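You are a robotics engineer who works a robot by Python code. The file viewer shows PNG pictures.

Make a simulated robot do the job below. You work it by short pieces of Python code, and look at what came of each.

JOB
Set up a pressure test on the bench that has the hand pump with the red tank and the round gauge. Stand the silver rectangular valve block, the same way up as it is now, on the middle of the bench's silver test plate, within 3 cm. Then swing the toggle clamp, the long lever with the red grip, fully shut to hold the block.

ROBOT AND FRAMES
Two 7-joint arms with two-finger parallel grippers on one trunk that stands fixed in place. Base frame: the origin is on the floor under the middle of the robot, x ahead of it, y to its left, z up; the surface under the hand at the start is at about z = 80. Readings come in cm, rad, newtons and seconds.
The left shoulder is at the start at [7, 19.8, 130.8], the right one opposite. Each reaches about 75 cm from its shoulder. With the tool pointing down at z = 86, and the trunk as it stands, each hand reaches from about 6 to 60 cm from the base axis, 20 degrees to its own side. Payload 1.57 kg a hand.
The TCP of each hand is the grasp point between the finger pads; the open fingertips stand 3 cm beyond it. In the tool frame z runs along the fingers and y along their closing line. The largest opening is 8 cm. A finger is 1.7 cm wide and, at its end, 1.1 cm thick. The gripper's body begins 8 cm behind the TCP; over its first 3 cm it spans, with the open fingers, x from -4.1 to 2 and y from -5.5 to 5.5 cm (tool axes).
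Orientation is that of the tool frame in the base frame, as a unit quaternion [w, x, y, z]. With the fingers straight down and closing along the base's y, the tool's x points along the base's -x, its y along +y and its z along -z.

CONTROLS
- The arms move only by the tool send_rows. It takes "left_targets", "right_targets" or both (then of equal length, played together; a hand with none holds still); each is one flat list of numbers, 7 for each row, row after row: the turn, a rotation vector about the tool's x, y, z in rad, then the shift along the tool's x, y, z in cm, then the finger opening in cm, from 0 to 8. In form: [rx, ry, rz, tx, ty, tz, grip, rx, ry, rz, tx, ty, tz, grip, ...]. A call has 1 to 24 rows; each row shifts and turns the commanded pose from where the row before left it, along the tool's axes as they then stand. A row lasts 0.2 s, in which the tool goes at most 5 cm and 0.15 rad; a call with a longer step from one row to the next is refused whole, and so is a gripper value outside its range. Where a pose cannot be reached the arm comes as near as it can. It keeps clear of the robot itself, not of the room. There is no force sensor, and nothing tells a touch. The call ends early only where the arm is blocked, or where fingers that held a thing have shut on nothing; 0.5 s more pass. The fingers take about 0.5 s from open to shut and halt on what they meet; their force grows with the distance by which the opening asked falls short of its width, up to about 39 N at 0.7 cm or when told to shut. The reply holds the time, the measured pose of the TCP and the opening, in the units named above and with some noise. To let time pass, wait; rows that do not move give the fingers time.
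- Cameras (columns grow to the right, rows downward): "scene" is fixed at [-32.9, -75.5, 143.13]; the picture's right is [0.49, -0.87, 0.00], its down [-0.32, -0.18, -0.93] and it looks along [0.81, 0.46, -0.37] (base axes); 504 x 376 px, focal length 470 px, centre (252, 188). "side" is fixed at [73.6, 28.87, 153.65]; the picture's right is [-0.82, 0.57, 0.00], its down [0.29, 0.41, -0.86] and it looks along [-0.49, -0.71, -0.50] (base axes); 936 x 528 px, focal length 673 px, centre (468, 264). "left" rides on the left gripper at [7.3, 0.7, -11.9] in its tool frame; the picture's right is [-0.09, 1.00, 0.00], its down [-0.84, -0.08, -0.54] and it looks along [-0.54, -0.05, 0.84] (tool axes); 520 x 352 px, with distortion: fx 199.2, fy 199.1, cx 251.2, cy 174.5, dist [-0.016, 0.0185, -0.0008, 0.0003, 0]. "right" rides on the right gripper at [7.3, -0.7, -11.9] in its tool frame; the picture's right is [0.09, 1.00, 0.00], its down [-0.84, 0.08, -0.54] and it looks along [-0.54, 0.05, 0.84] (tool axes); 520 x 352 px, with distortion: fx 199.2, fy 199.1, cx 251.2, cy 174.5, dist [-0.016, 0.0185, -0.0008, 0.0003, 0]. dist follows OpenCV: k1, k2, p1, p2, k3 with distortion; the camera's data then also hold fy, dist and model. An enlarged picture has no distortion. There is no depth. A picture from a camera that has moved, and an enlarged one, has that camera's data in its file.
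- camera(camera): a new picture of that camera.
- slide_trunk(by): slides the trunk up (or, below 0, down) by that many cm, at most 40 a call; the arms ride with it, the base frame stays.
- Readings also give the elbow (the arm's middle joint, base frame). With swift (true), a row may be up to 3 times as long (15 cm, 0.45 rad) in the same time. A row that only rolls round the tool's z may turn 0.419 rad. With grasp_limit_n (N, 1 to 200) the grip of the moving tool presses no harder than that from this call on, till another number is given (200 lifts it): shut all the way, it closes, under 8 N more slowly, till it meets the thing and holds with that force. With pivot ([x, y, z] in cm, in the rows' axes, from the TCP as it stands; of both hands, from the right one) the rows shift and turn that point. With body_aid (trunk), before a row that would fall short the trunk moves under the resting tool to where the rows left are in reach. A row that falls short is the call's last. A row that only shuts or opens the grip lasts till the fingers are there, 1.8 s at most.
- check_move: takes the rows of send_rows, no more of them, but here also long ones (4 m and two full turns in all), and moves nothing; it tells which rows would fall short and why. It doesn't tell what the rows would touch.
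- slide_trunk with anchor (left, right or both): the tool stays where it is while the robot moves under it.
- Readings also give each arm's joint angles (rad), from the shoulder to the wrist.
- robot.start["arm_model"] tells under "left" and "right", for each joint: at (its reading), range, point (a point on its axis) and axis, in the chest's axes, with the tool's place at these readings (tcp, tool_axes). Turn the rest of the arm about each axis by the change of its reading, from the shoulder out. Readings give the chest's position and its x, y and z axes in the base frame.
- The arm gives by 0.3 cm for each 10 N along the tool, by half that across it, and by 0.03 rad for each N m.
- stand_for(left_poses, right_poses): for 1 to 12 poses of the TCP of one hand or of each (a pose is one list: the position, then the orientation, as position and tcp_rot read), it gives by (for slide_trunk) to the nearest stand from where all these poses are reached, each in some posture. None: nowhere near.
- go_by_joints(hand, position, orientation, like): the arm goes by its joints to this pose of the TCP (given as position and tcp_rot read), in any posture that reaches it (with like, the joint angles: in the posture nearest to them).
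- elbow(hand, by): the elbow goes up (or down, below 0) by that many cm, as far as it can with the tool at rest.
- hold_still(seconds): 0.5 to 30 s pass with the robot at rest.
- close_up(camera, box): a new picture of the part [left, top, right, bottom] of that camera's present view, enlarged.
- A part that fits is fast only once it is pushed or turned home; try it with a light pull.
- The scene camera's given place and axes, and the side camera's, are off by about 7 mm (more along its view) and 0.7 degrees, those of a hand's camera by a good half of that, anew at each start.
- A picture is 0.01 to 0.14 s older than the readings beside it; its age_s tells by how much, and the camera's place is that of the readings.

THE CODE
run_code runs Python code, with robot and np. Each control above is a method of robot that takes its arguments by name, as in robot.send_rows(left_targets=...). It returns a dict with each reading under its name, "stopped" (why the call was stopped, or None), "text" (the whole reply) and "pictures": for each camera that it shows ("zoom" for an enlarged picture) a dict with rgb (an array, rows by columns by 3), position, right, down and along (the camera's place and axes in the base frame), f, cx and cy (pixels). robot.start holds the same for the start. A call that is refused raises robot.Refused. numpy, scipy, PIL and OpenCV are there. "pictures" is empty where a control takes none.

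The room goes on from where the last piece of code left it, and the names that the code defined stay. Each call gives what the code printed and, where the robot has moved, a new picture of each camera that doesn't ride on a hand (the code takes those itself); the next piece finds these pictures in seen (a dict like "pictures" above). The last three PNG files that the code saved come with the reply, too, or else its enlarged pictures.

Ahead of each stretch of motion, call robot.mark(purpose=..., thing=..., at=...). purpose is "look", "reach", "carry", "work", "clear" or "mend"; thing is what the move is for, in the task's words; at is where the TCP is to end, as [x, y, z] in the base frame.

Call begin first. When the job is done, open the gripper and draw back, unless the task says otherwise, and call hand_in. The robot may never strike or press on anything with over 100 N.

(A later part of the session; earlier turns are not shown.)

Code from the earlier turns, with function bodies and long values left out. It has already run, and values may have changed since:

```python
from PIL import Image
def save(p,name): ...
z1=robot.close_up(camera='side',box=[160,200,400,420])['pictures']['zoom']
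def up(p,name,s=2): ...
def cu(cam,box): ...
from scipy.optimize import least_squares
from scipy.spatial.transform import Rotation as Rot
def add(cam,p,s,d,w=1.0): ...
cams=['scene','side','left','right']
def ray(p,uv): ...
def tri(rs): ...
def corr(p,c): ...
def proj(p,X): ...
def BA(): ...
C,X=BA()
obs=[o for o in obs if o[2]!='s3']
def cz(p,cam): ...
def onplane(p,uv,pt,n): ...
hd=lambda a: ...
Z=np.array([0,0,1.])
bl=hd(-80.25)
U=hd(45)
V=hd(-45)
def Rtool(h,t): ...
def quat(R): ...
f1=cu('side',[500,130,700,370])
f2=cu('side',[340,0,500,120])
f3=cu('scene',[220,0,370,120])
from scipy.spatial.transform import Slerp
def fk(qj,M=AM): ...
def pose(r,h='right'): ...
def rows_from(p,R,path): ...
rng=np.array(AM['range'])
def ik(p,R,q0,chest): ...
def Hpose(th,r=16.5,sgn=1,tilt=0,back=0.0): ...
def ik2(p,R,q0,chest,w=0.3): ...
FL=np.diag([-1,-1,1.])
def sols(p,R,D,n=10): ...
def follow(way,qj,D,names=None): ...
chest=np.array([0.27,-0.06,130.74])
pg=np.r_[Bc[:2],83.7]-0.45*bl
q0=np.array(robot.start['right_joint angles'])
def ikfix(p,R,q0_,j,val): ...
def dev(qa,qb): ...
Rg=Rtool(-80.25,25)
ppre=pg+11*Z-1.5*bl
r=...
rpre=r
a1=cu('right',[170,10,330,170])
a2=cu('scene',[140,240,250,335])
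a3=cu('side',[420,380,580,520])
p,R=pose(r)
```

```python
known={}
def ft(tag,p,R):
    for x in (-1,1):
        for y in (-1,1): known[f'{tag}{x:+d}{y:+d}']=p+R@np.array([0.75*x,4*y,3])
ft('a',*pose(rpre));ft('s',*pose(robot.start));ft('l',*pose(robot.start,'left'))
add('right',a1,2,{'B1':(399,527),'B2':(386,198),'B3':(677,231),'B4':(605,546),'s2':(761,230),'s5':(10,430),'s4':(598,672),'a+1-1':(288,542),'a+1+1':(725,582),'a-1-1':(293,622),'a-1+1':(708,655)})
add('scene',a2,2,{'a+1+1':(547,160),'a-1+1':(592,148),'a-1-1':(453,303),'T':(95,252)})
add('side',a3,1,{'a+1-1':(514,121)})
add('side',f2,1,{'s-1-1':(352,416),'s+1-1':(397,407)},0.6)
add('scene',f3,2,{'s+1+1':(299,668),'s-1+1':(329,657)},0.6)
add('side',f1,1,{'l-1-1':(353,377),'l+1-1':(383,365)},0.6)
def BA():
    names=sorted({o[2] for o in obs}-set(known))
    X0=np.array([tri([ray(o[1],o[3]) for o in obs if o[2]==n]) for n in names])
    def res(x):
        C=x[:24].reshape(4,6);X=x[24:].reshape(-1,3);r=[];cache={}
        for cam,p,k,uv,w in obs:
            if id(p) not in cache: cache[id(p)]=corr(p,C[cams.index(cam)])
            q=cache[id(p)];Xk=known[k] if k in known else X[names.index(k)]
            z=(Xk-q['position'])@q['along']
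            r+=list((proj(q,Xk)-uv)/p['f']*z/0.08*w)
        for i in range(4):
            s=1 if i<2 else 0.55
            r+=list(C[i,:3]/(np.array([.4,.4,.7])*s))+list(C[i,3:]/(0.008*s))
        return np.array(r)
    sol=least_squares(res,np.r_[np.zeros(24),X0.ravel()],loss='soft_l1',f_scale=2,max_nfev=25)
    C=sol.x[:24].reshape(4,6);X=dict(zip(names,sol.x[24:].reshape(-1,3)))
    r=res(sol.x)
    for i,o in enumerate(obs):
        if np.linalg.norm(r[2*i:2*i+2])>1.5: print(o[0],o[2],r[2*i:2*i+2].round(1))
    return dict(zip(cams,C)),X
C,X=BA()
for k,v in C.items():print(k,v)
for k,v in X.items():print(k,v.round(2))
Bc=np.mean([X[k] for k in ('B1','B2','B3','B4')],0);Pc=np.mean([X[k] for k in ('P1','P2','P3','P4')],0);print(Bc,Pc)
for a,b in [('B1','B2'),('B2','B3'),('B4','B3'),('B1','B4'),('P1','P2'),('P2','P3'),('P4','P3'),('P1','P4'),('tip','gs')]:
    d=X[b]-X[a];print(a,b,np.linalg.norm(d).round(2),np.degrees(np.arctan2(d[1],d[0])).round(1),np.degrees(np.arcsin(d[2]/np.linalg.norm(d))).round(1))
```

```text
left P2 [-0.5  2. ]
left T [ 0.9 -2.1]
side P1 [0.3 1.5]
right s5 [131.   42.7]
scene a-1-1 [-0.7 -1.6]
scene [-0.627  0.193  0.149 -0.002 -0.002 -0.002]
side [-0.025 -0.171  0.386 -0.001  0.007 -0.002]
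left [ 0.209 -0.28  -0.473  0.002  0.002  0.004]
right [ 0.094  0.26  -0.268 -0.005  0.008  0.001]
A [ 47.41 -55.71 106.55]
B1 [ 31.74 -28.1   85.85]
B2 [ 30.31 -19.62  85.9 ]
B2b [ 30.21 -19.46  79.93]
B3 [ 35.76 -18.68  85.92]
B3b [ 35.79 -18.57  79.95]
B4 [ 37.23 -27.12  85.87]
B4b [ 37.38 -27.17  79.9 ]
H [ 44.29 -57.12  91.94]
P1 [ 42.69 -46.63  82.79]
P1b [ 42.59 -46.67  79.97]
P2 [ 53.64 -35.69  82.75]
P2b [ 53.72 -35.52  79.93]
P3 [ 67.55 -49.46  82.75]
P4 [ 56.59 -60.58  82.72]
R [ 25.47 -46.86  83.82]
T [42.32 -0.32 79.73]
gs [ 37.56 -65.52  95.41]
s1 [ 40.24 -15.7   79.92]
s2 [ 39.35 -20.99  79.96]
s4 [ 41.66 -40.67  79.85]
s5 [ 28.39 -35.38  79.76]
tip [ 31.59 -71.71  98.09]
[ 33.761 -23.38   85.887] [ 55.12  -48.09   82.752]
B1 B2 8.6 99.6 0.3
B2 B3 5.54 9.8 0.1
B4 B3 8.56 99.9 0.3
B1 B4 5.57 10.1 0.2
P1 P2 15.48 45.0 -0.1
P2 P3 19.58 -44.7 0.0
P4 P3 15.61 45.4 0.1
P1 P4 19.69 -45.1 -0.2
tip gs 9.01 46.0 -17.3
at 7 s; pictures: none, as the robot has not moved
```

```python
obs=[o for o in obs if not(o[2]=='s5' and o[1] is a1)]
C,X=BA()
Bc=np.mean([X[k] for k in ('B1','B2','B3','B4')],0);Pc=np.mean([X[k] for k in ('P1','P2','P3','P4')],0);print(Bc,Pc)
zt=np.mean([X[k][2] for k in ('B2b','B3b','B4b','s1','s2')]);print(zt)
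Rg=Rtool(-80.15,25);bl=hd(-80.15);bs=hd(9.85)
pg=np.r_[Bc[:2],zt+4.1]-0.5*bl-0.1*bs
p,R=pose(rpre)
sl=Slerp([0,1],Rot.from_matrix([R,Rg]))
path=[]
for s in (0.1,0.3,0.52,0.72,0.87,0.96,1.0):
    pp=p+(pg-p)*s; s2=min(1,s/0.5); pp=pp+bs*((pg-p)@bs)*(s2-s)
    path.append((pp,sl(s2).as_matrix(),8))
rows=rows_from(p,R,path)
Rp=Rtool(-45,25)
ppl=np.r_[Pc[:2],Pc[2]+4.1]-0.5*V
print(robot.check_move(right_targets=rows_from(p,R,path+[(pg+7*Z,Rg,8),(ppl+4*Z,Rp,8),(ppl,Rp,8)]))['text'])
robot.mark(purpose='reach',thing='silver rectangular valve block',at=[float(v) for v in pg])
r=robot.send_rows(right_targets=rows);print(r['text'],pg)
cp,cR=pg,Rg
p,R=pose(r);print(p-cp,Rot.from_matrix(R@cR.T).as_rotvec())
a4=cu('right',[150,40,350,220]);up(a4,'a4.png')
a5=cu('scene',[140,240,250,335]);up(a5,'a5.png')
```

```text
left P1 [-1.6 -0.1]
left P2 [-0.6  1.9]
left T [ 1.1 -2.1]
side P1 [0.1 1.6]
[ 33.774 -23.362  85.966] [ 55.105 -47.982  82.932]
80.067893285594
every row is in reach
clock: 9.1
left_position: [38.98, -3.09, 124.56]
left_tcp_rot: [0.0, -0.002, 1.0, 0.0]
left_grip_width: 8.02
left_joint angles: [2.047, 0.312, -1.531, 1.799, 2.053, -1.644, 1.518]
left_elbow: [28.85, 24.84, 142.42]
right_position: [33.7, -22.93, 84.07]
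right_tcp_rot: [0.166, 0.629, 0.747, -0.137]
right_grip_width: 7.98
right_joint angles: [0.476, 0.827, -1.436, 1.915, 0.401, -1.595, 2.658]
right_elbow: [16.04, -36.35, 114.25]
right joints allow a turn about the tool's z of: [1.222, -6.109]
trunk travel left (down, up): [-88.1, 5.9]
chest position: [0.24, -0.03, 130.79]
chest axes: [[1.0, 0.0, -0.0022], [0.0, 1.0, 0.0006], [0.0022, -0.0006, 1.0]] [ 33.59  -22.887  84.168]
[ 0.11  -0.043 -0.098] [ 0.003 -0.004  0.   ]
at 9 s; pictures: scene, side, a4.png, a5.png
```

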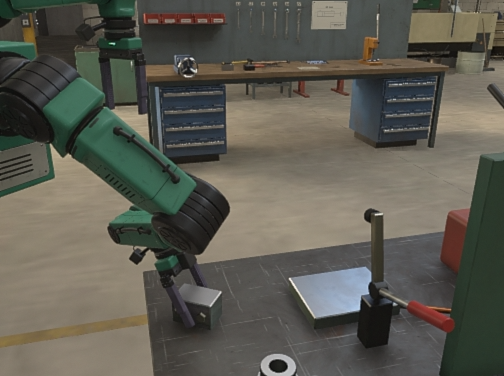

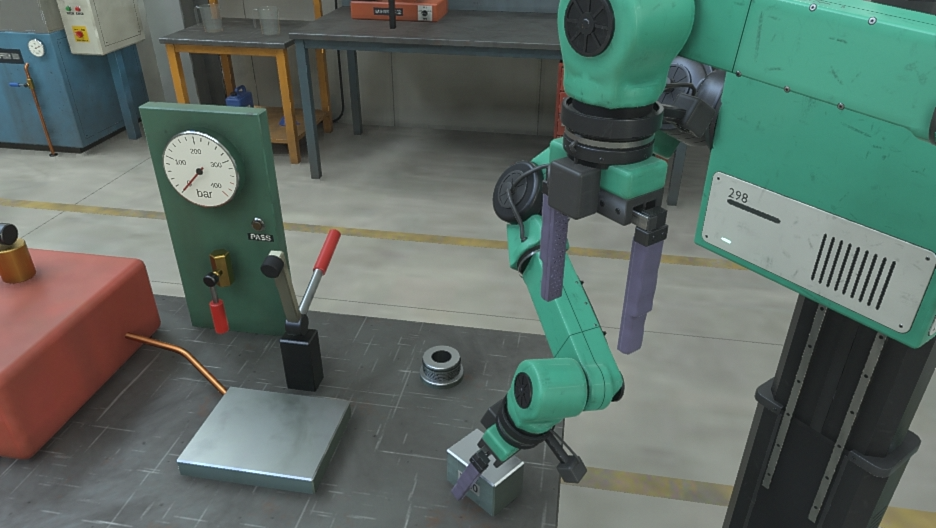

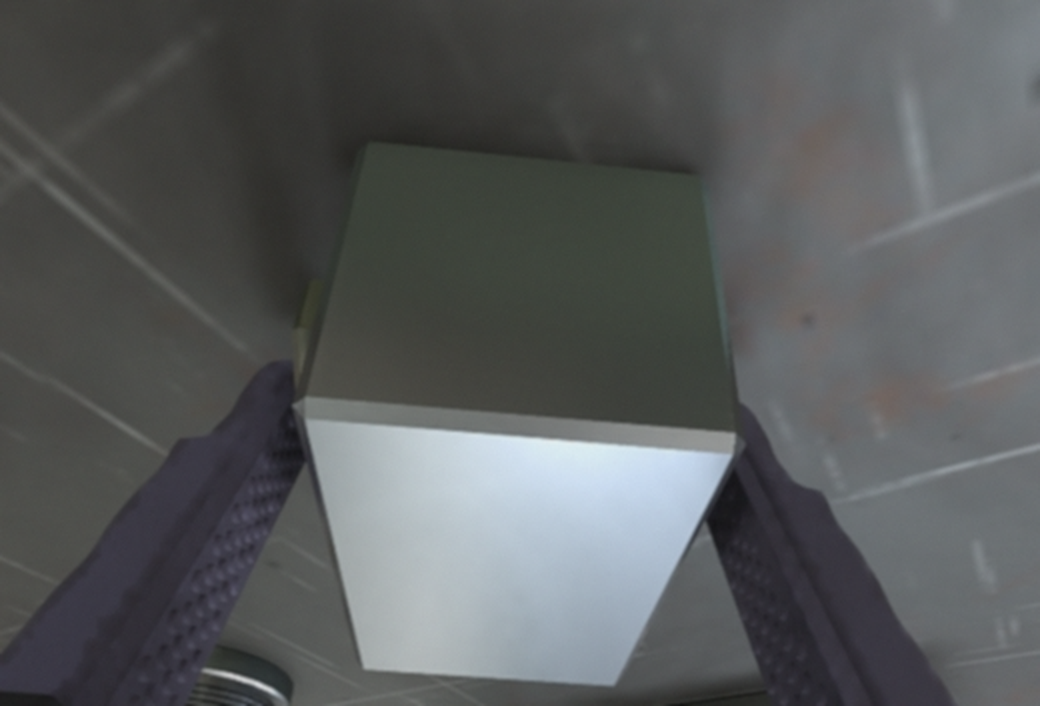

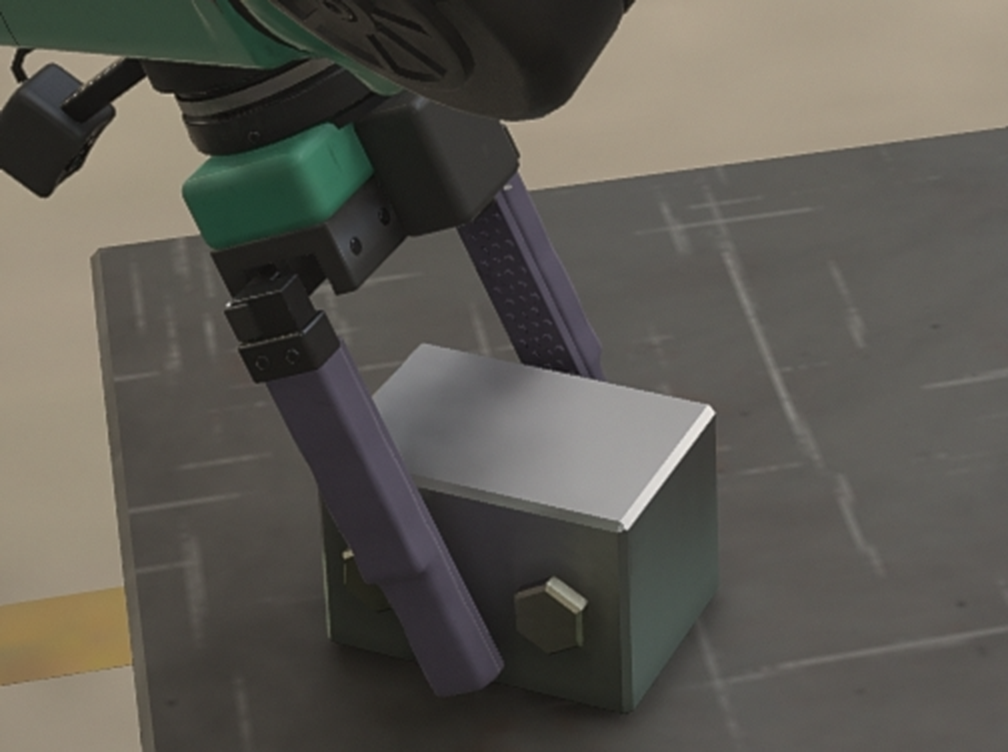

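```python
from scipy.interpolate import BSpline
def bez(P,s):
    P=[np.array(x,float) for x in P]
    while len(P)>1: P=[a+(b-a)*s for a,b in zip(P,P[1:])]
    return P[0]
def arcparam(P,fr):
    S=np.linspace(0,1,400);Q=np.array([bez(P,s) for s in S]);L=np.r_[0,np.cumsum(np.linalg.norm(np.diff(Q,axis=0),axis=1))]
    return [bez(P,np.interp(f*L[-1],L,S)) for f in fr]
sm=lambda s:3*s*s-2*s**3
r=robot.send_rows(right_targets=[0,0,0,0,0,0,0]);print(r['right_grip_width'],r['right_position'],r['stopped'])
pgr,Rgr=pose(r);g0=cu('right',[150,40,350,220])
Bt=Rgr.T@(np.r_[Bc[:2],zt]-pgr);Bt[1]=0;print(Bt)
if 5.4<r['right_grip_width']<6.1:
    ppl=Pc-Rp@Bt
    pend=ppl+1.6*Z
    n=18;fr=sm(np.arange(1,n+1)/n)
    pts=arcparam([cp,cp+8*Z,cp+9*Z,pend+6*Z,pend+5*Z,pend],fr)
    sl=Slerp([0,1],Rot.from_matrix([cR,Rp]))
    path=[(a,sl(np.clip((f-0.05)/0.87,0,1)).as_matrix(),0) for a,f in zip(pts,fr)]
    print(np.array(pts).round(1))
    robot.mark(purpose='carry',thing='silver rectangular valve block',at=[float(v) for v in ppl])
    r=robot.send_rows(right_targets=rows_from(cp,cR,path));print(r['text'])
    cp,cR=path[-1][:2]
    p,R=pose(r);print(p-cp,Rot.from_matrix(R@cR.T).as_rotvec())
    g1=cu('right',[150,40,350,220])
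    Image.fromarray(np.hstack([g0['rgb'],g1['rgb']]).astype(np.uint8)).save('g.png')
    a6=cu('side',[165,340,365,505]);save(a6,'a6.png')
    a7=cu('scene',[275,225,405,340]);up(a7,'a7.png')
```

```text
6.01 [33.65, -22.94, 84.09] None
[1.293 0.    3.834]
[[ 33.6 -22.9  84.5]
 [ 33.6 -22.9  85.5]
 [ 33.7 -23.   87.1]
 [ 34.3 -23.7  89. ]
 [ 35.5 -25.1  90.6]
 [ 37.2 -27.2  91.6]
 [ 39.2 -29.4  92.2]
 [ 41.3 -31.9  92.7]
 [ 43.4 -34.4  93. ]
 [ 45.6 -36.9  93.2]
 [ 47.7 -39.4  93.2]
 [ 49.7 -41.7  93.1]
 [ 51.5 -43.9  92.9]
 [ 53.1 -45.7  92.3]
 [ 54.3 -47.1  91.3]
 [ 54.7 -47.6  89.9]
 [ 54.8 -47.7  88.9]
 [ 54.8 -47.7  88.6]]
clock: 14.8
left_position: [38.93, -3.21, 124.51]
left_tcp_rot: [0.0, -0.002, 1.0, 0.001]
left_grip_width: 8.02
left_joint angles: [2.051, 0.318, -1.525, 1.805, 2.058, -1.648, 1.52]
left_elbow: [28.61, 25.0, 142.57]
right_position: [54.94, -47.64, 88.72]
right_tcp_rot: [0.2, 0.374, 0.902, -0.083]
right_grip_width: 5.98
right_joint angles: [0.831, 0.862, -1.253, 1.018, 0.843, -0.885, 1.183]
right_elbow: [21.2, -37.13, 119.08]
right joints allow a turn about the tool's z of: [2.443, -4.363]
trunk travel left (down, up): [-88.1, 5.9]
chest position: [0.48, -0.29, 130.61]
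chest axes: [[1.0, 0.0, -0.0041], [0.0, 1.0, 0.0025], [0.0041, -0.0025, 1.0]]
[0.152 0.025 0.167] [-0.     0.    -0.001]
at 15 s; pictures: scene, side, g.png, a6.png, a7.png
```

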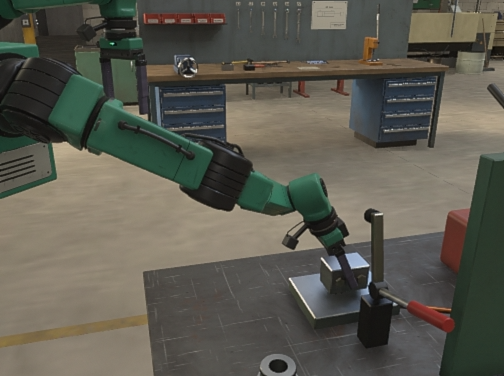

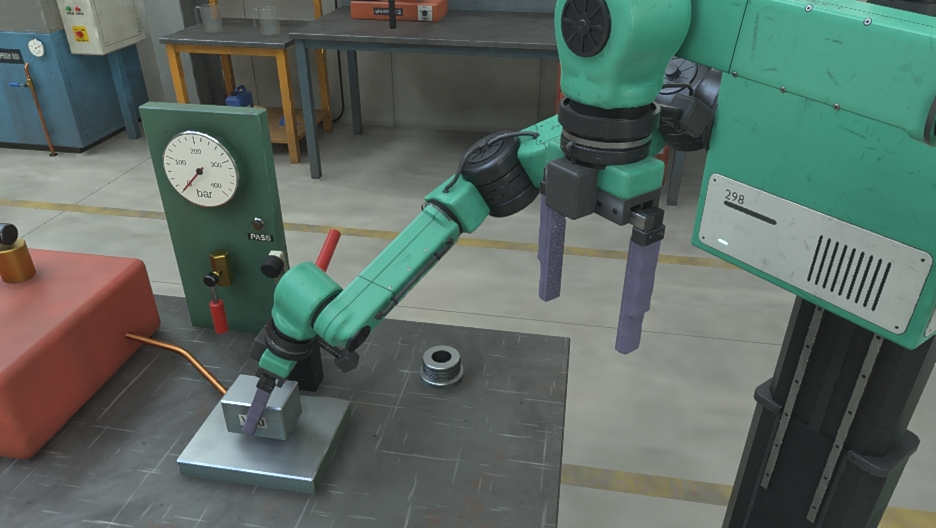

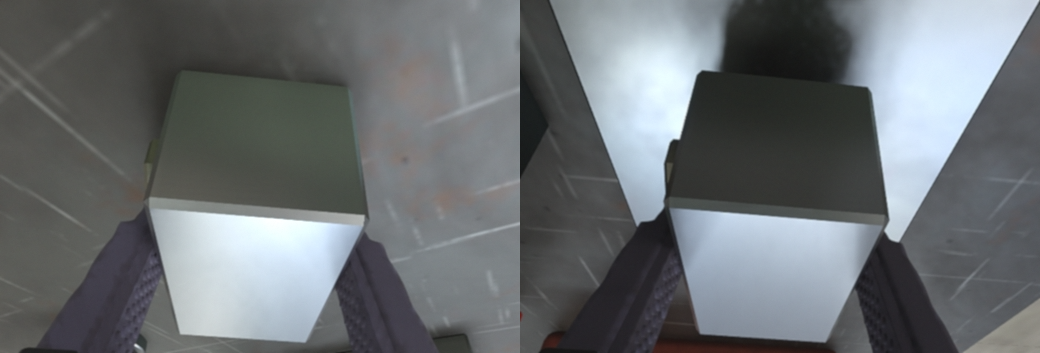

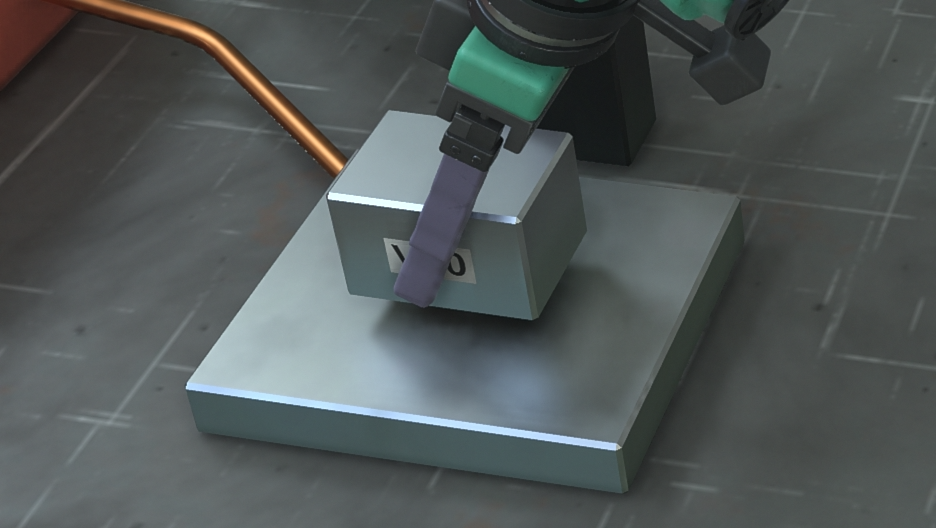

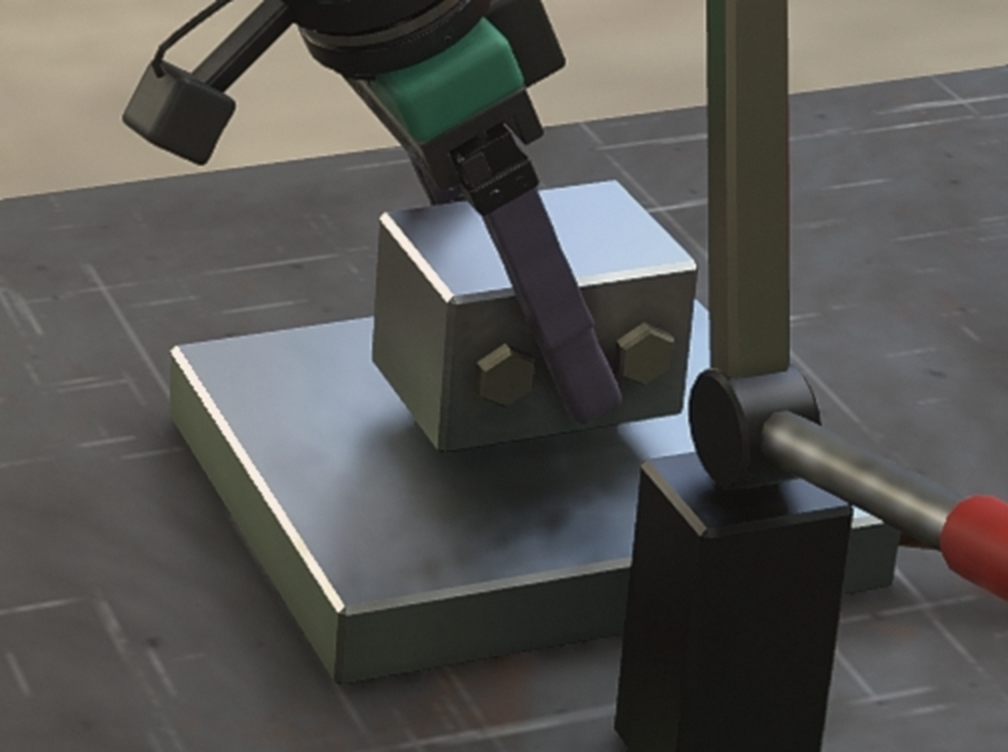

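```python
def tri2(ps,uv1,s1,pc,uv2,s2): return tri([ray(cz(ps,'side'),np.array(uv1)/s1),ray(cz(pc,'scene'),np.array(uv2)/s2)])
def uvz(P): return np.array([(P-Pc)@U,(P-Pc)@V,P[2]-Pc[2]])
K=[tri2(a6,a,1,a7,b,2) for a,b in [((516,216),(388,213)),((331,192),(614,180)),((389,111),(691,258)),((567,133),(454,294))]]
for k in K: print(uvz(k))
print(uvz(np.mean(K,0)),uvz(tri2(a6,(535,320),1,a7,(373,358),2)))
for k in ('H','A','gs','tip','R'):print(k,uvz(X[k]))
Piv=Pc+U*uvz(X['H'])[0]+V*(-0.03);Piv[2]=X['H'][2]
for k in ('A','gs','tip'):
    d=X[k]-Piv;print(k,np.hypot(d@U,d[2]),np.degrees(np.arctan2(d[2],-d@U)))
qn=np.array(r['right_joint angles'])
for tl in (0,10,20):
    way=[(cp,cR),(ppl,Rp),(ppl-9*Rp[:,2],Rp),Hpose(17.5,tilt=tl,back=8),Hpose(17.5,tilt=tl),Hpose(45,tilt=tl),Hpose(70,tilt=tl),Hpose(97,tilt=tl),Hpose(95,tilt=tl,back=10)]
    follow(way,qn,0)
    print(robot.check_move(right_targets=rows_from(cp,cR,[(a,b,0) for a,b in way[1:]]))['text'])
```

```text
[ 2.803 -4.188  7.344]
[2.836 4.257 7.382]
[-2.641  4.272  7.415]
[-2.668 -4.228  7.386]
[0.083 0.028 7.382] [ 2.999 -4.315  1.51 ]
H [-14.043  -1.234   9.127]
A [-10.879  -0.024  23.691]
gs [-24.756  -0.052  12.588]
tip [-33.348   0.104  15.26 ]
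R [-20.1   -21.758   1.018]
A 14.903540782647227 102.25940854073626
gs 11.258047986712498 17.901665292889163
tip 20.255300070459757 17.625217367484176
   [ 0.84  0.83 -1.25  0.95  0.86 -0.87  1.14] 0.0 [ 21.6 -36.4 118.9] [ 48.5 -41.4 107.6]
   [ 0.83  0.77 -1.25  0.85  0.86 -0.82  1.12] 0.0 [ 22.2 -35.2 118.1] [ 48.5 -41.4 106. ]
   [ 0.79  1.1  -1.18  1.47  0.81 -1.08  1.32] 0.0 [ 17.4 -40.9 122.1] [ 45.8 -38.7 114.1]
   [ 0.24  1.44 -1.76  1.25 -0.78 -1.39  1.37] 0.0 [  7.8 -44.2 125. ] [ 13.5 -48.5  97. ]
   [ 0.31  1.3  -1.67  0.85 -0.85 -1.1   1.45] 0.0 [  9.6 -43.1 121.8] [ 19.2 -54.2  97. ]
   [ 0.38  1.56 -1.57  1.28 -0.82 -1.1   0.72] 0.0 [  8.1 -44.7 128.1] [ 22.1 -51.3 103.7]
   [ 0.43  1.62 -1.46  1.51 -0.73 -1.11  0.02] 0.0 [  7.8 -44.9 129.6] [ 26.3 -47.  107.6]
   [ 0.51  1.49 -1.37  1.57 -0.64 -1.16 -0.72] 0.0 [  9.7 -44.5 127. ] [ 31.7 -41.6 108.4]
   [ 0.39  1.64 -1.46  1.97 -0.67 -1.48 -0.67] 0.0 [  7.6 -44.9 129.9] [ 24.3 -35.  108.5]
every row is in reach
   [ 0.84  0.83 -1.25  0.95  0.86 -0.87  1.14] 0.0 [ 21.6 -36.4 118.9] [ 48.5 -41.4 107.6]
   [ 0.83  0.77 -1.25  0.85  0.86 -0.82  1.12] 0.0 [ 22.2 -35.2 118.1] [ 48.5 -41.4 106. ]
   [ 0.79  1.1  -1.18  1.47  0.81 -1.08  1.32] 0.0 [ 17.4 -40.9 122.1] [ 45.8 -38.7 114.1]
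   [ 0.26  1.63 -1.7   1.49 -0.75 -1.21  1.26] 0.0 [  7.  -44.9 129.4] [ 14.9 -47.8 101.8]
   [ 0.32  1.45 -1.6   1.06 -0.81 -0.93  1.33] 0.0 [  8.7 -44.2 125.2] [ 20.2 -53.6 100.5]
   [ 0.37  1.63 -1.5   1.44 -0.61 -1.03  0.52] 0.0 [  7.7 -44.9 129.6] [ 24.1 -49.7 106.3]
   [ 0.43  1.6  -1.38  1.6  -0.49 -1.18 -0.19] 0.0 [  8.3 -44.8 129.1] [ 29.  -44.8 108.8]
   [ 0.52  1.38 -1.33  1.55 -0.5  -1.32 -0.87] 0.0 [ 11.3 -43.8 124.7] [ 34.5 -39.3 108. ]
   [ 0.4   1.46 -1.37  1.93 -0.52 -1.65 -0.84] 0.0 [  9.6 -44.3 126. ] [ 28.4 -31.5 108. ]
every row is in reach
   [ 0.84  0.83 -1.25  0.95  0.86 -0.87  1.14] 0.0 [ 21.6 -36.4 118.9] [ 48.5 -41.4 107.6]
   [ 0.83  0.77 -1.25  0.85  0.86 -0.82  1.12] 0.0 [ 22.2 -35.2 118.1] [ 48.5 -41.4 106. ]
   [ 0.79  1.1  -1.18  1.47  0.81 -1.08  1.32] 0.0 [ 17.4 -40.9 122.1] [ 45.8 -38.7 114.1]
   [ 0.32  1.78 -1.66  1.66 -0.66 -1.    1.13] 0.0 [  5.9 -44.8 133.1] [ 16.9 -47.6 106.5]
   [ 0.34  1.55 -1.56  1.21 -0.7  -0.75  1.19] 0.0 [  8.1 -44.7 127.8] [ 21.6 -53.5 103.9]
   [ 0.39  1.66 -1.43  1.55 -0.36 -1.    0.28] 0.0 [  7.5 -44.9 130.4] [ 26.5 -48.6 108.8]
   [ 0.46  1.54 -1.32  1.63 -0.28 -1.28 -0.38] 0.0 [  9.1 -44.7 128. ] [ 32.  -43.2 110. ]
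   [ 0.58  1.25 -1.32  1.47 -0.4  -1.48 -0.96] 0.0 [ 13.3 -42.6 122.5] [ 37.7 -37.5 107.6]
   [ 0.47  1.26 -1.32  1.81 -0.43 -1.81 -0.97] 0.0 [ 12.2 -42.8 122.1] [ 33.  -28.8 107.6]
every row is in reach
at 15 s; pictures: scene, side
```

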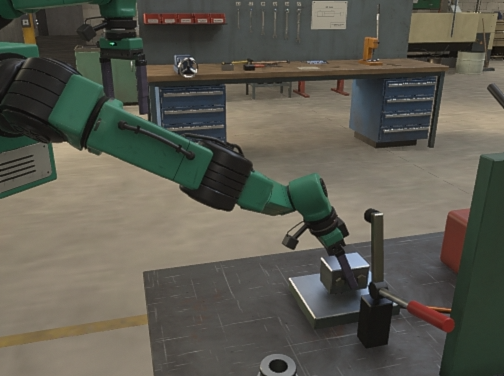

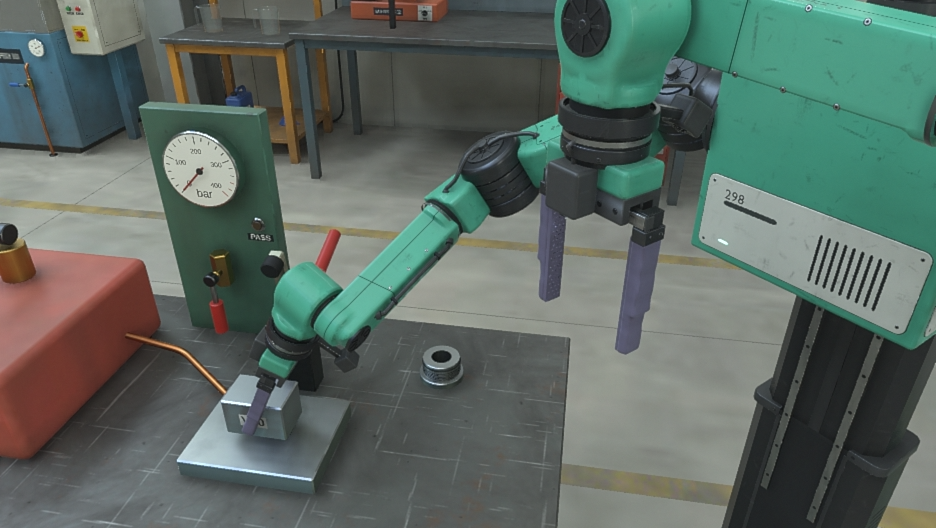

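```python
pdn=cp-1.55*Z-0.08*U
W=lambda u,v,z:np.r_[(Pc+u*U+v*V)[:2],z]
TH0=17.7;RAD=16.8;TI=10
ph,Rh=Hpose(TH0,r=RAD,tilt=TI,back=7)
n=24
prof=np.r_[0.3,0.6,0.85,np.ones(n-7),0.85,0.65,0.45,0.2];fr=np.cumsum(prof)/prof.sum()
pts=arcparam([pdn,pdn-11*Rp[:,2],W(2,-14,99),W(-10,-15,100),W(-29,-15,100),ph],fr)
wp=np.r_[0,0,0,0.3,0.6,0.9,np.ones(n-10),0.85,0.6,0.35,0.1];wf=np.cumsum(wp)/wp.sum()
sl=Slerp([0,1],Rot.from_matrix([Rp,Rh]))
path2=[(a,sl(min(f,1)).as_matrix(),8 if i<14 else max(6,8-0.4*(i-13))) for i,(a,f) in enumerate(zip(pts,wf))]
rows2=rows_from(pdn,Rp,path2);A_=np.array(rows2).reshape(-1,7)
print(np.linalg.norm(A_[:,:3],axis=1).max(),np.linalg.norm(A_[:,3:6],axis=1).max())
# clearance of the hand from the clamp and the panel
hp=np.array([[x,y,z] for x in (-1,1) for y in (-5.5,5.5) for z in (3,0,-4,-8)]+[[x,y,z] for x in (-4.5,4.5) for y in (-5.5,5.5) for z in (-9,-14,-21)]+[[10,0,-12]])
ob=np.array([Piv+(X['A']-Piv)*s for s in np.linspace(0,1,12)]+[Piv+(X['tip']-Piv)*s for s in np.linspace(0,1,15)]+[W(-8.5,-.7,105),W(-12.3,-2.3,90.5),W(-16,-2.3,90.5)])
cl=[np.linalg.norm((a+hp@b.T)[:,None]-ob[None],axis=2).min() for a,b,_ in path2]
print(np.round(cl,1));print(np.array([uvz(a) for a in pts]).round(1).T)
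if min(cl)>3.2 and np.linalg.norm(A_[:,:3],axis=1).max()<0.15:
    r=robot.send_rows(right_targets=rows_from(cp,cR,[(cp+(pdn-cp)*s,cR,0) for s in (0.35,0.7,0.9,1.0)]));print(r['right_position'],r['stopped'])
    robot.mark(purpose='clear',thing='silver rectangular valve block',at=[float(v) for v in pdn])
    r=robot.send_rows(right_targets=[0,0,0,0,0,0,8]);print(r['right_position'],r['right_grip_width'],r['stopped'])
    cp=pdn
    if r['right_grip_width']>7.7:
        robot.mark(purpose='reach',thing='red grip of the toggle clamp',at=[float(v) for v in Hpose(TH0,r=RAD,tilt=TI)[0]])
        r=robot.send_rows(right_targets=rows2);print(r['text'])
        cp,cR=ph,Rh
        p,R=pose(r);print(p-cp,Rot.from_matrix(R@cR.T).as_rotvec())
        b1=robot.camera(camera='right')['pictures']['right'];up(b1,'b1.png')
        b2=cu('side',[165,200,465,505]);save(b2,'b2.png')
        b3=cu('scene',[280,190,480,370]);up(b3,'b3.png')
        print({k:(proj(cz(b1,'right'),X[k])*2).round(0) for k in ('gs','tip','H')})
```

```text
0.11391377620336439 2.166770017460288
[ 4.5  4.2  4.6  5.1  5.7  7.1  7.8  7.9  7.7  7.8  8.   8.5  9.2 10.
 10.7 10.4 10.6 11.  10.4  9.5  8.5  7.7  7.1  6.9]
[[ -0.1  -0.1  -0.   -0.   -0.2  -0.6  -1.4  -2.7  -4.3  -6.2  -8.3 -10.4
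  -12.5 -14.7 -16.8 -19.  -21.2 -23.3 -25.3 -27.2 -28.6 -29.3 -29.6 -29.7]
 [ -0.7  -1.4  -2.4  -3.7  -5.2  -6.8  -8.3  -9.8 -11.  -11.9 -12.5 -12.9
  -13.2 -13.3 -13.3 -13.1 -12.8 -12.3 -11.6 -10.6  -9.4  -8.3  -7.3  -6.9]
 [  4.7   5.8   7.3   9.1  10.6  12.   13.3  14.2  15.   15.5  15.9  16.1
   16.3  16.4  16.5  16.5  16.5  16.5  16.3  16.1  15.9  15.7  15.5  15.4]]
[54.69, -47.83, 87.17] None
[54.68, -47.73, 87.1] 7.98 None
clock: 22.7
left_position: [38.96, -3.08, 124.54]
left_tcp_rot: [0.0, -0.002, 1.0, 0.001]
left_grip_width: 8.02
left_joint angles: [2.047, 0.316, -1.529, 1.799, 2.053, -1.646, 1.515]
left_elbow: [28.53, 25.08, 142.37]
right_position: [29.05, -64.13, 98.19]
right_tcp_rot: [0.134, -0.38, 0.662, -0.632]
right_grip_width: 6.0
right_joint angles: [0.283, 1.62, -1.712, 1.457, -0.75, -1.194, 1.265]
right_elbow: [7.0, -44.6, 129.12]
right joints allow a turn about the tool's z of: [1.745, -4.189]
trunk travel left (down, up): [-88.1, 5.9]
chest position: [0.23, -0.24, 130.76]
chest axes: [[1.0, 0.0, -0.0017], [0.0, 1.0, 0.0016], [0.0017, -0.0016, 1.0]]
[-0.173 -0.058 -0.135] [ 0.001 -0.001 -0.002]
{'gs': array([488., 355.]), 'tip': array([503., 193.]), 'H': array([479., 495.])}
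at 23 s; pictures: scene, side, b1.png, b2.png, b3.png
```

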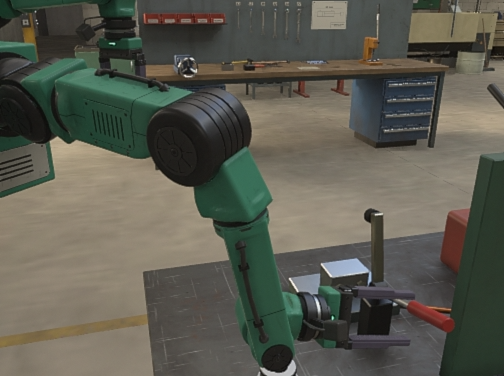

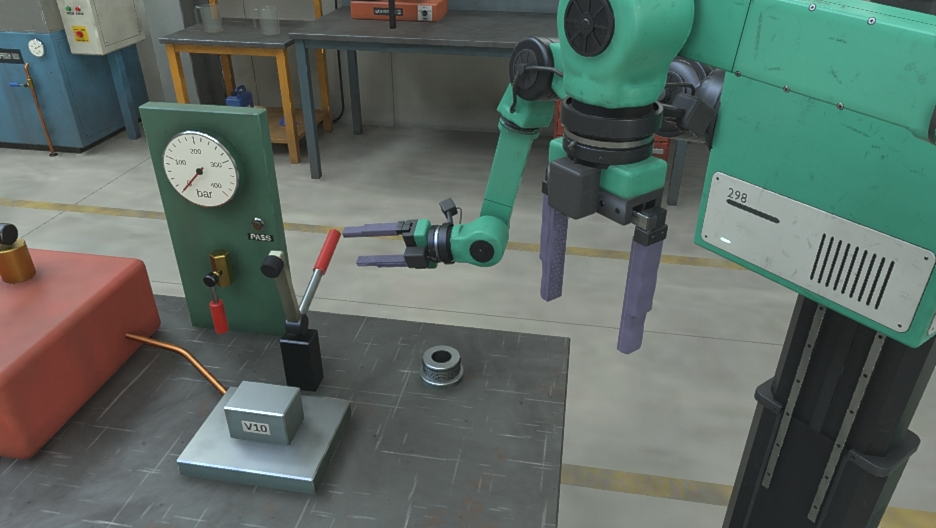

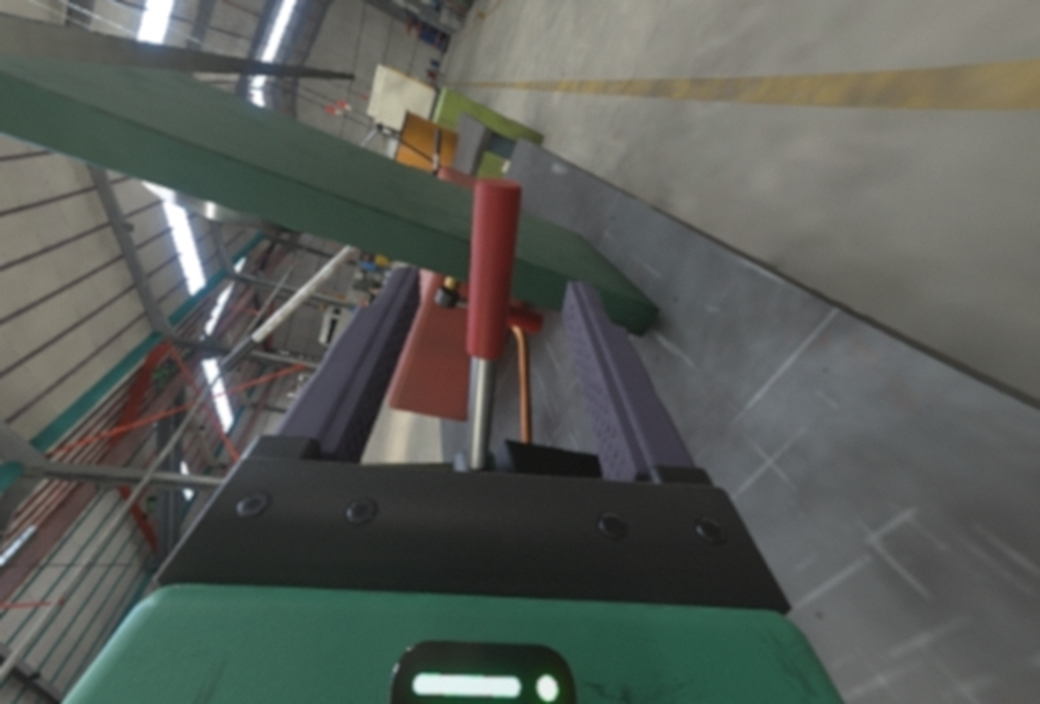

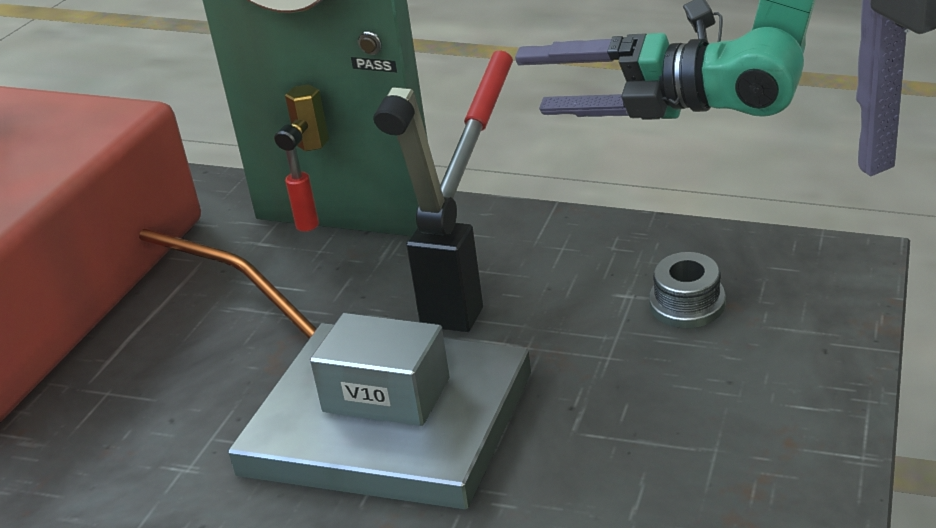

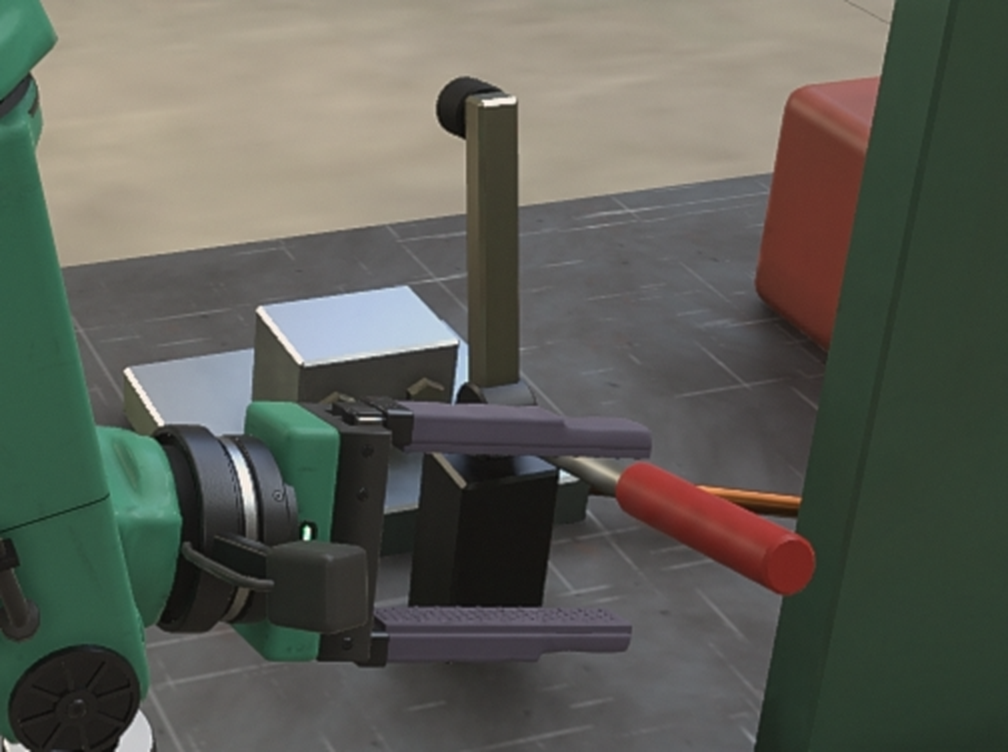

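```python
pad=onplane(cz(z1,'side'),(444,168),Piv,V);d=pad-Piv
ea=(X['A']-Piv);ea-=V*(ea@V);ea/=np.linalg.norm(ea);en=U*ea[2]-Z*(ea@U)
print('pad along, out',d@ea,d@en,'pivot over block top',Piv[2]-Pc[2]-5.9)
Piv0=Piv.copy();Piv=Piv0+0.15*Z
cp,cR=pose(r)
pe,Re=Hpose(TH0,r=RAD,tilt=TI)
path=[]
for s,g in ((0.15,6),(0.42,5.6),(0.68,5.2),(0.88,4.8),(1,4.4)):
    pp=cp+(pe-cp)*s;pp=pp+Re[:,1]*((pe-cp)@Re[:,1])*(min(1,2*s)-s);path.append((pp,Re,g))
path.append((pe,Re,0))
rows=rows_from(cp,cR,path);rows[-7:]=[0,0,0,0,0,0,0]
robot.mark(purpose='reach',thing='red grip of the toggle clamp',at=[float(v) for v in pe])
r=robot.send_rows(right_targets=rows);print(r['text'])
cp,cR=pe,Re
p,R=pose(r);print(p-cp,Rot.from_matrix(R@cR.T).as_rotvec())
c1=robot.camera(camera='right')['pictures']['right'];up(c1,'c1.png')
c2=cu('side',[160,200,400,420]);save(c2,'c2.png')
```

```text
pad along, out 14.056303154279124 2.847015596778375 pivot over block top 3.227240091188241
clock: 25.4
left_position: [38.74, -3.09, 124.55]
left_tcp_rot: [0.001, -0.002, 1.0, 0.0]
left_grip_width: 8.02
left_joint angles: [2.047, 0.316, -1.529, 1.799, 2.053, -1.646, 1.515]
left_elbow: [28.71, 25.24, 142.49]
right_position: [33.8, -69.09, 97.21]
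right_tcp_rot: [0.135, -0.381, 0.661, -0.633]
right_grip_width: 2.23
right_joint angles: [0.342, 1.468, -1.634, 1.091, -0.805, -0.946, 1.323]
right_elbow: [8.62, -44.27, 125.54]
right joints allow a turn about the tool's z of: [1.571, -4.363]
trunk travel left (down, up): [-88.1, 5.9]
chest position: [0.19, -0.27, 130.89]
chest axes: [[1.0, -0.0002, -0.0008], [0.0002, 1.0, 0.0017], [0.0008, -0.0017, 1.0]]
[-0.036  0.118 -0.107] [-0.001 -0.002  0.001]
at 25 s; pictures: scene, side, c1.png, c2.png
```

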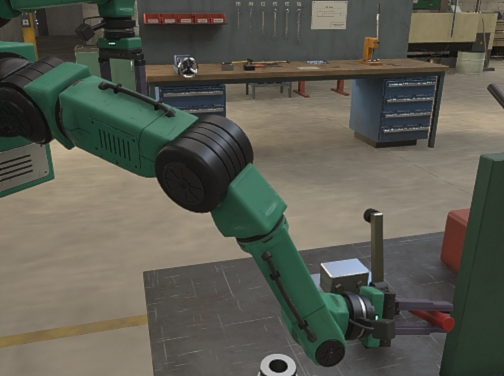

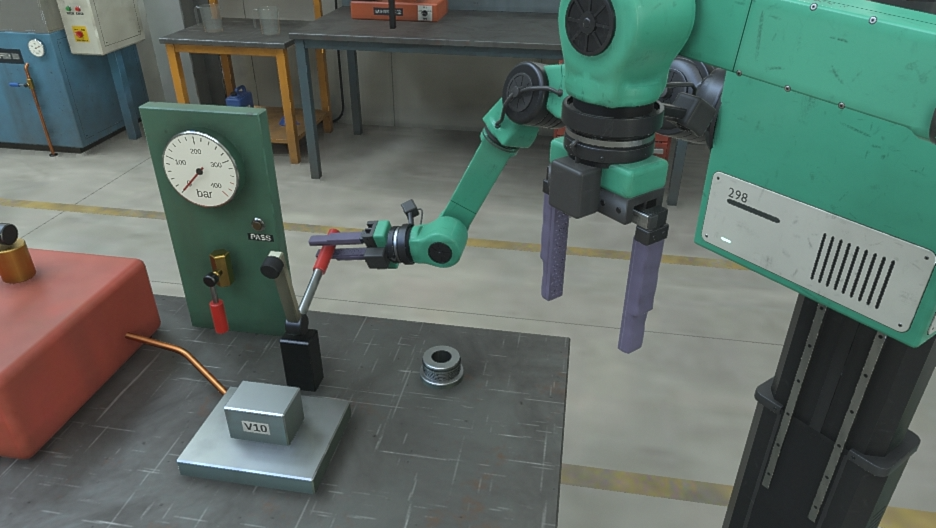

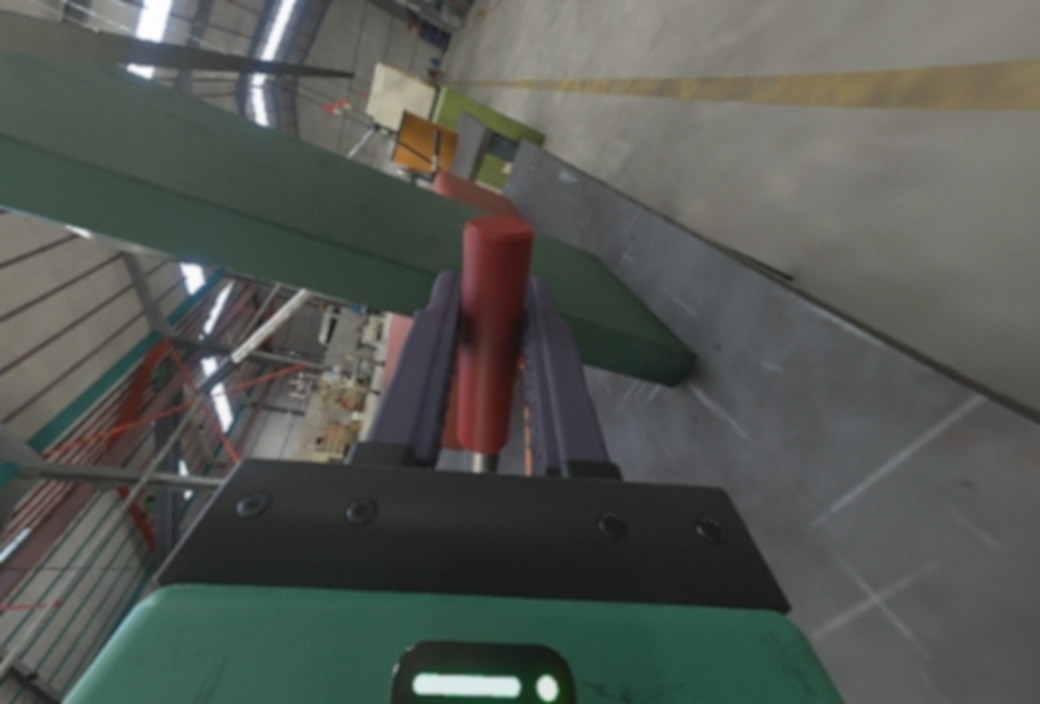

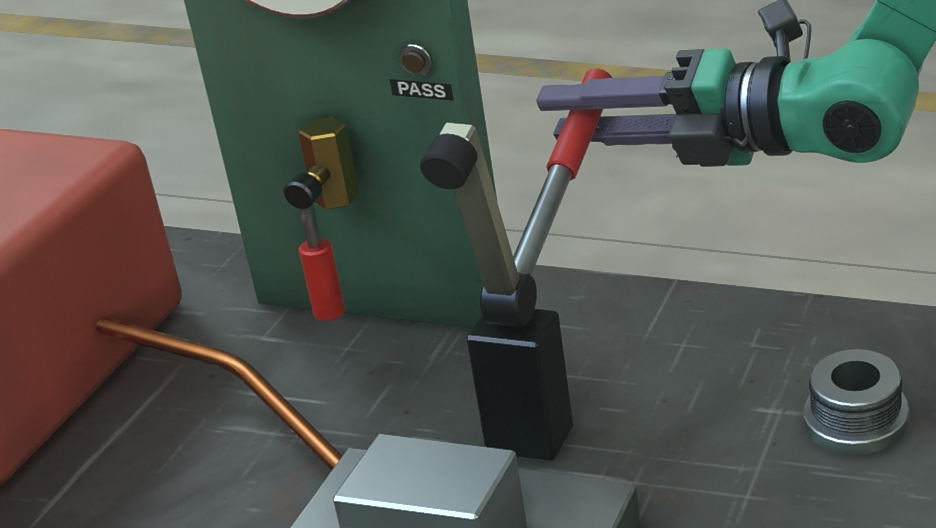

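```python
prof=np.r_[0.25,0.55,0.85,np.ones(11),0.85,0.7,0.55,0.4,0.28,0.18,0.1];fr=np.cumsum(prof)/prof.sum()
TH1=TH0+77.7
path=[(*Hpose(TH0+(TH1-TH0)*f,r=RAD,tilt=TI),0) for f in fr]
robot.mark(purpose='work',thing='toggle clamp',at=[float(v) for v in path[-1][0]])
r=robot.send_rows(right_targets=rows_from(cp,cR,path));print(r['text'])
cp,cR=path[-1][:2]
p,R=pose(r);print(cR.T@(p-cp),Rot.from_matrix(cR.T@R).as_rotvec())
d=p-Piv;print(np.degrees(np.arctan2(d[2],-d@U)),TH1)
d1=cu('side',[200,295,360,455]);save(d1,'d1.png')
d2=cu('scene',[310,235,400,310]);up(d2,'d2.png')
d3=cu('left',[0,90,160,200]);up(d3,'d3.png')
```

```text
clock: 30.0
left_position: [38.99, -3.12, 124.57]
left_tcp_rot: [0.0, -0.002, 1.0, 0.001]
left_grip_width: 8.02
left_joint angles: [2.047, 0.316, -1.529, 1.801, 2.053, -1.646, 1.518]
left_elbow: [28.83, 24.88, 141.93]
right_position: [46.37, -56.66, 108.9]
right_tcp_rot: [0.354, 0.639, -0.294, 0.616]
right_grip_width: 2.23
right_joint angles: [0.665, 1.424, -1.487, 1.6, -0.475, -1.332, -0.819]
right_elbow: [11.21, -44.23, 125.82]
right joints allow a turn about the tool's z of: [3.84, -2.094]
trunk travel left (down, up): [-88.1, 5.9]
chest position: [0.23, -0.24, 130.72]
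chest axes: [[1.0, -0.0007, -0.0022], [0.0007, 1.0, 0.0018], [0.0022, -0.0018, 1.0]]
[-0.02  -0.148 -0.036] [ 0.007 -0.006  0.003]
95.9199490077168 95.4
at 30 s; pictures: scene, side, d1.png, d2.png, d3.png
```

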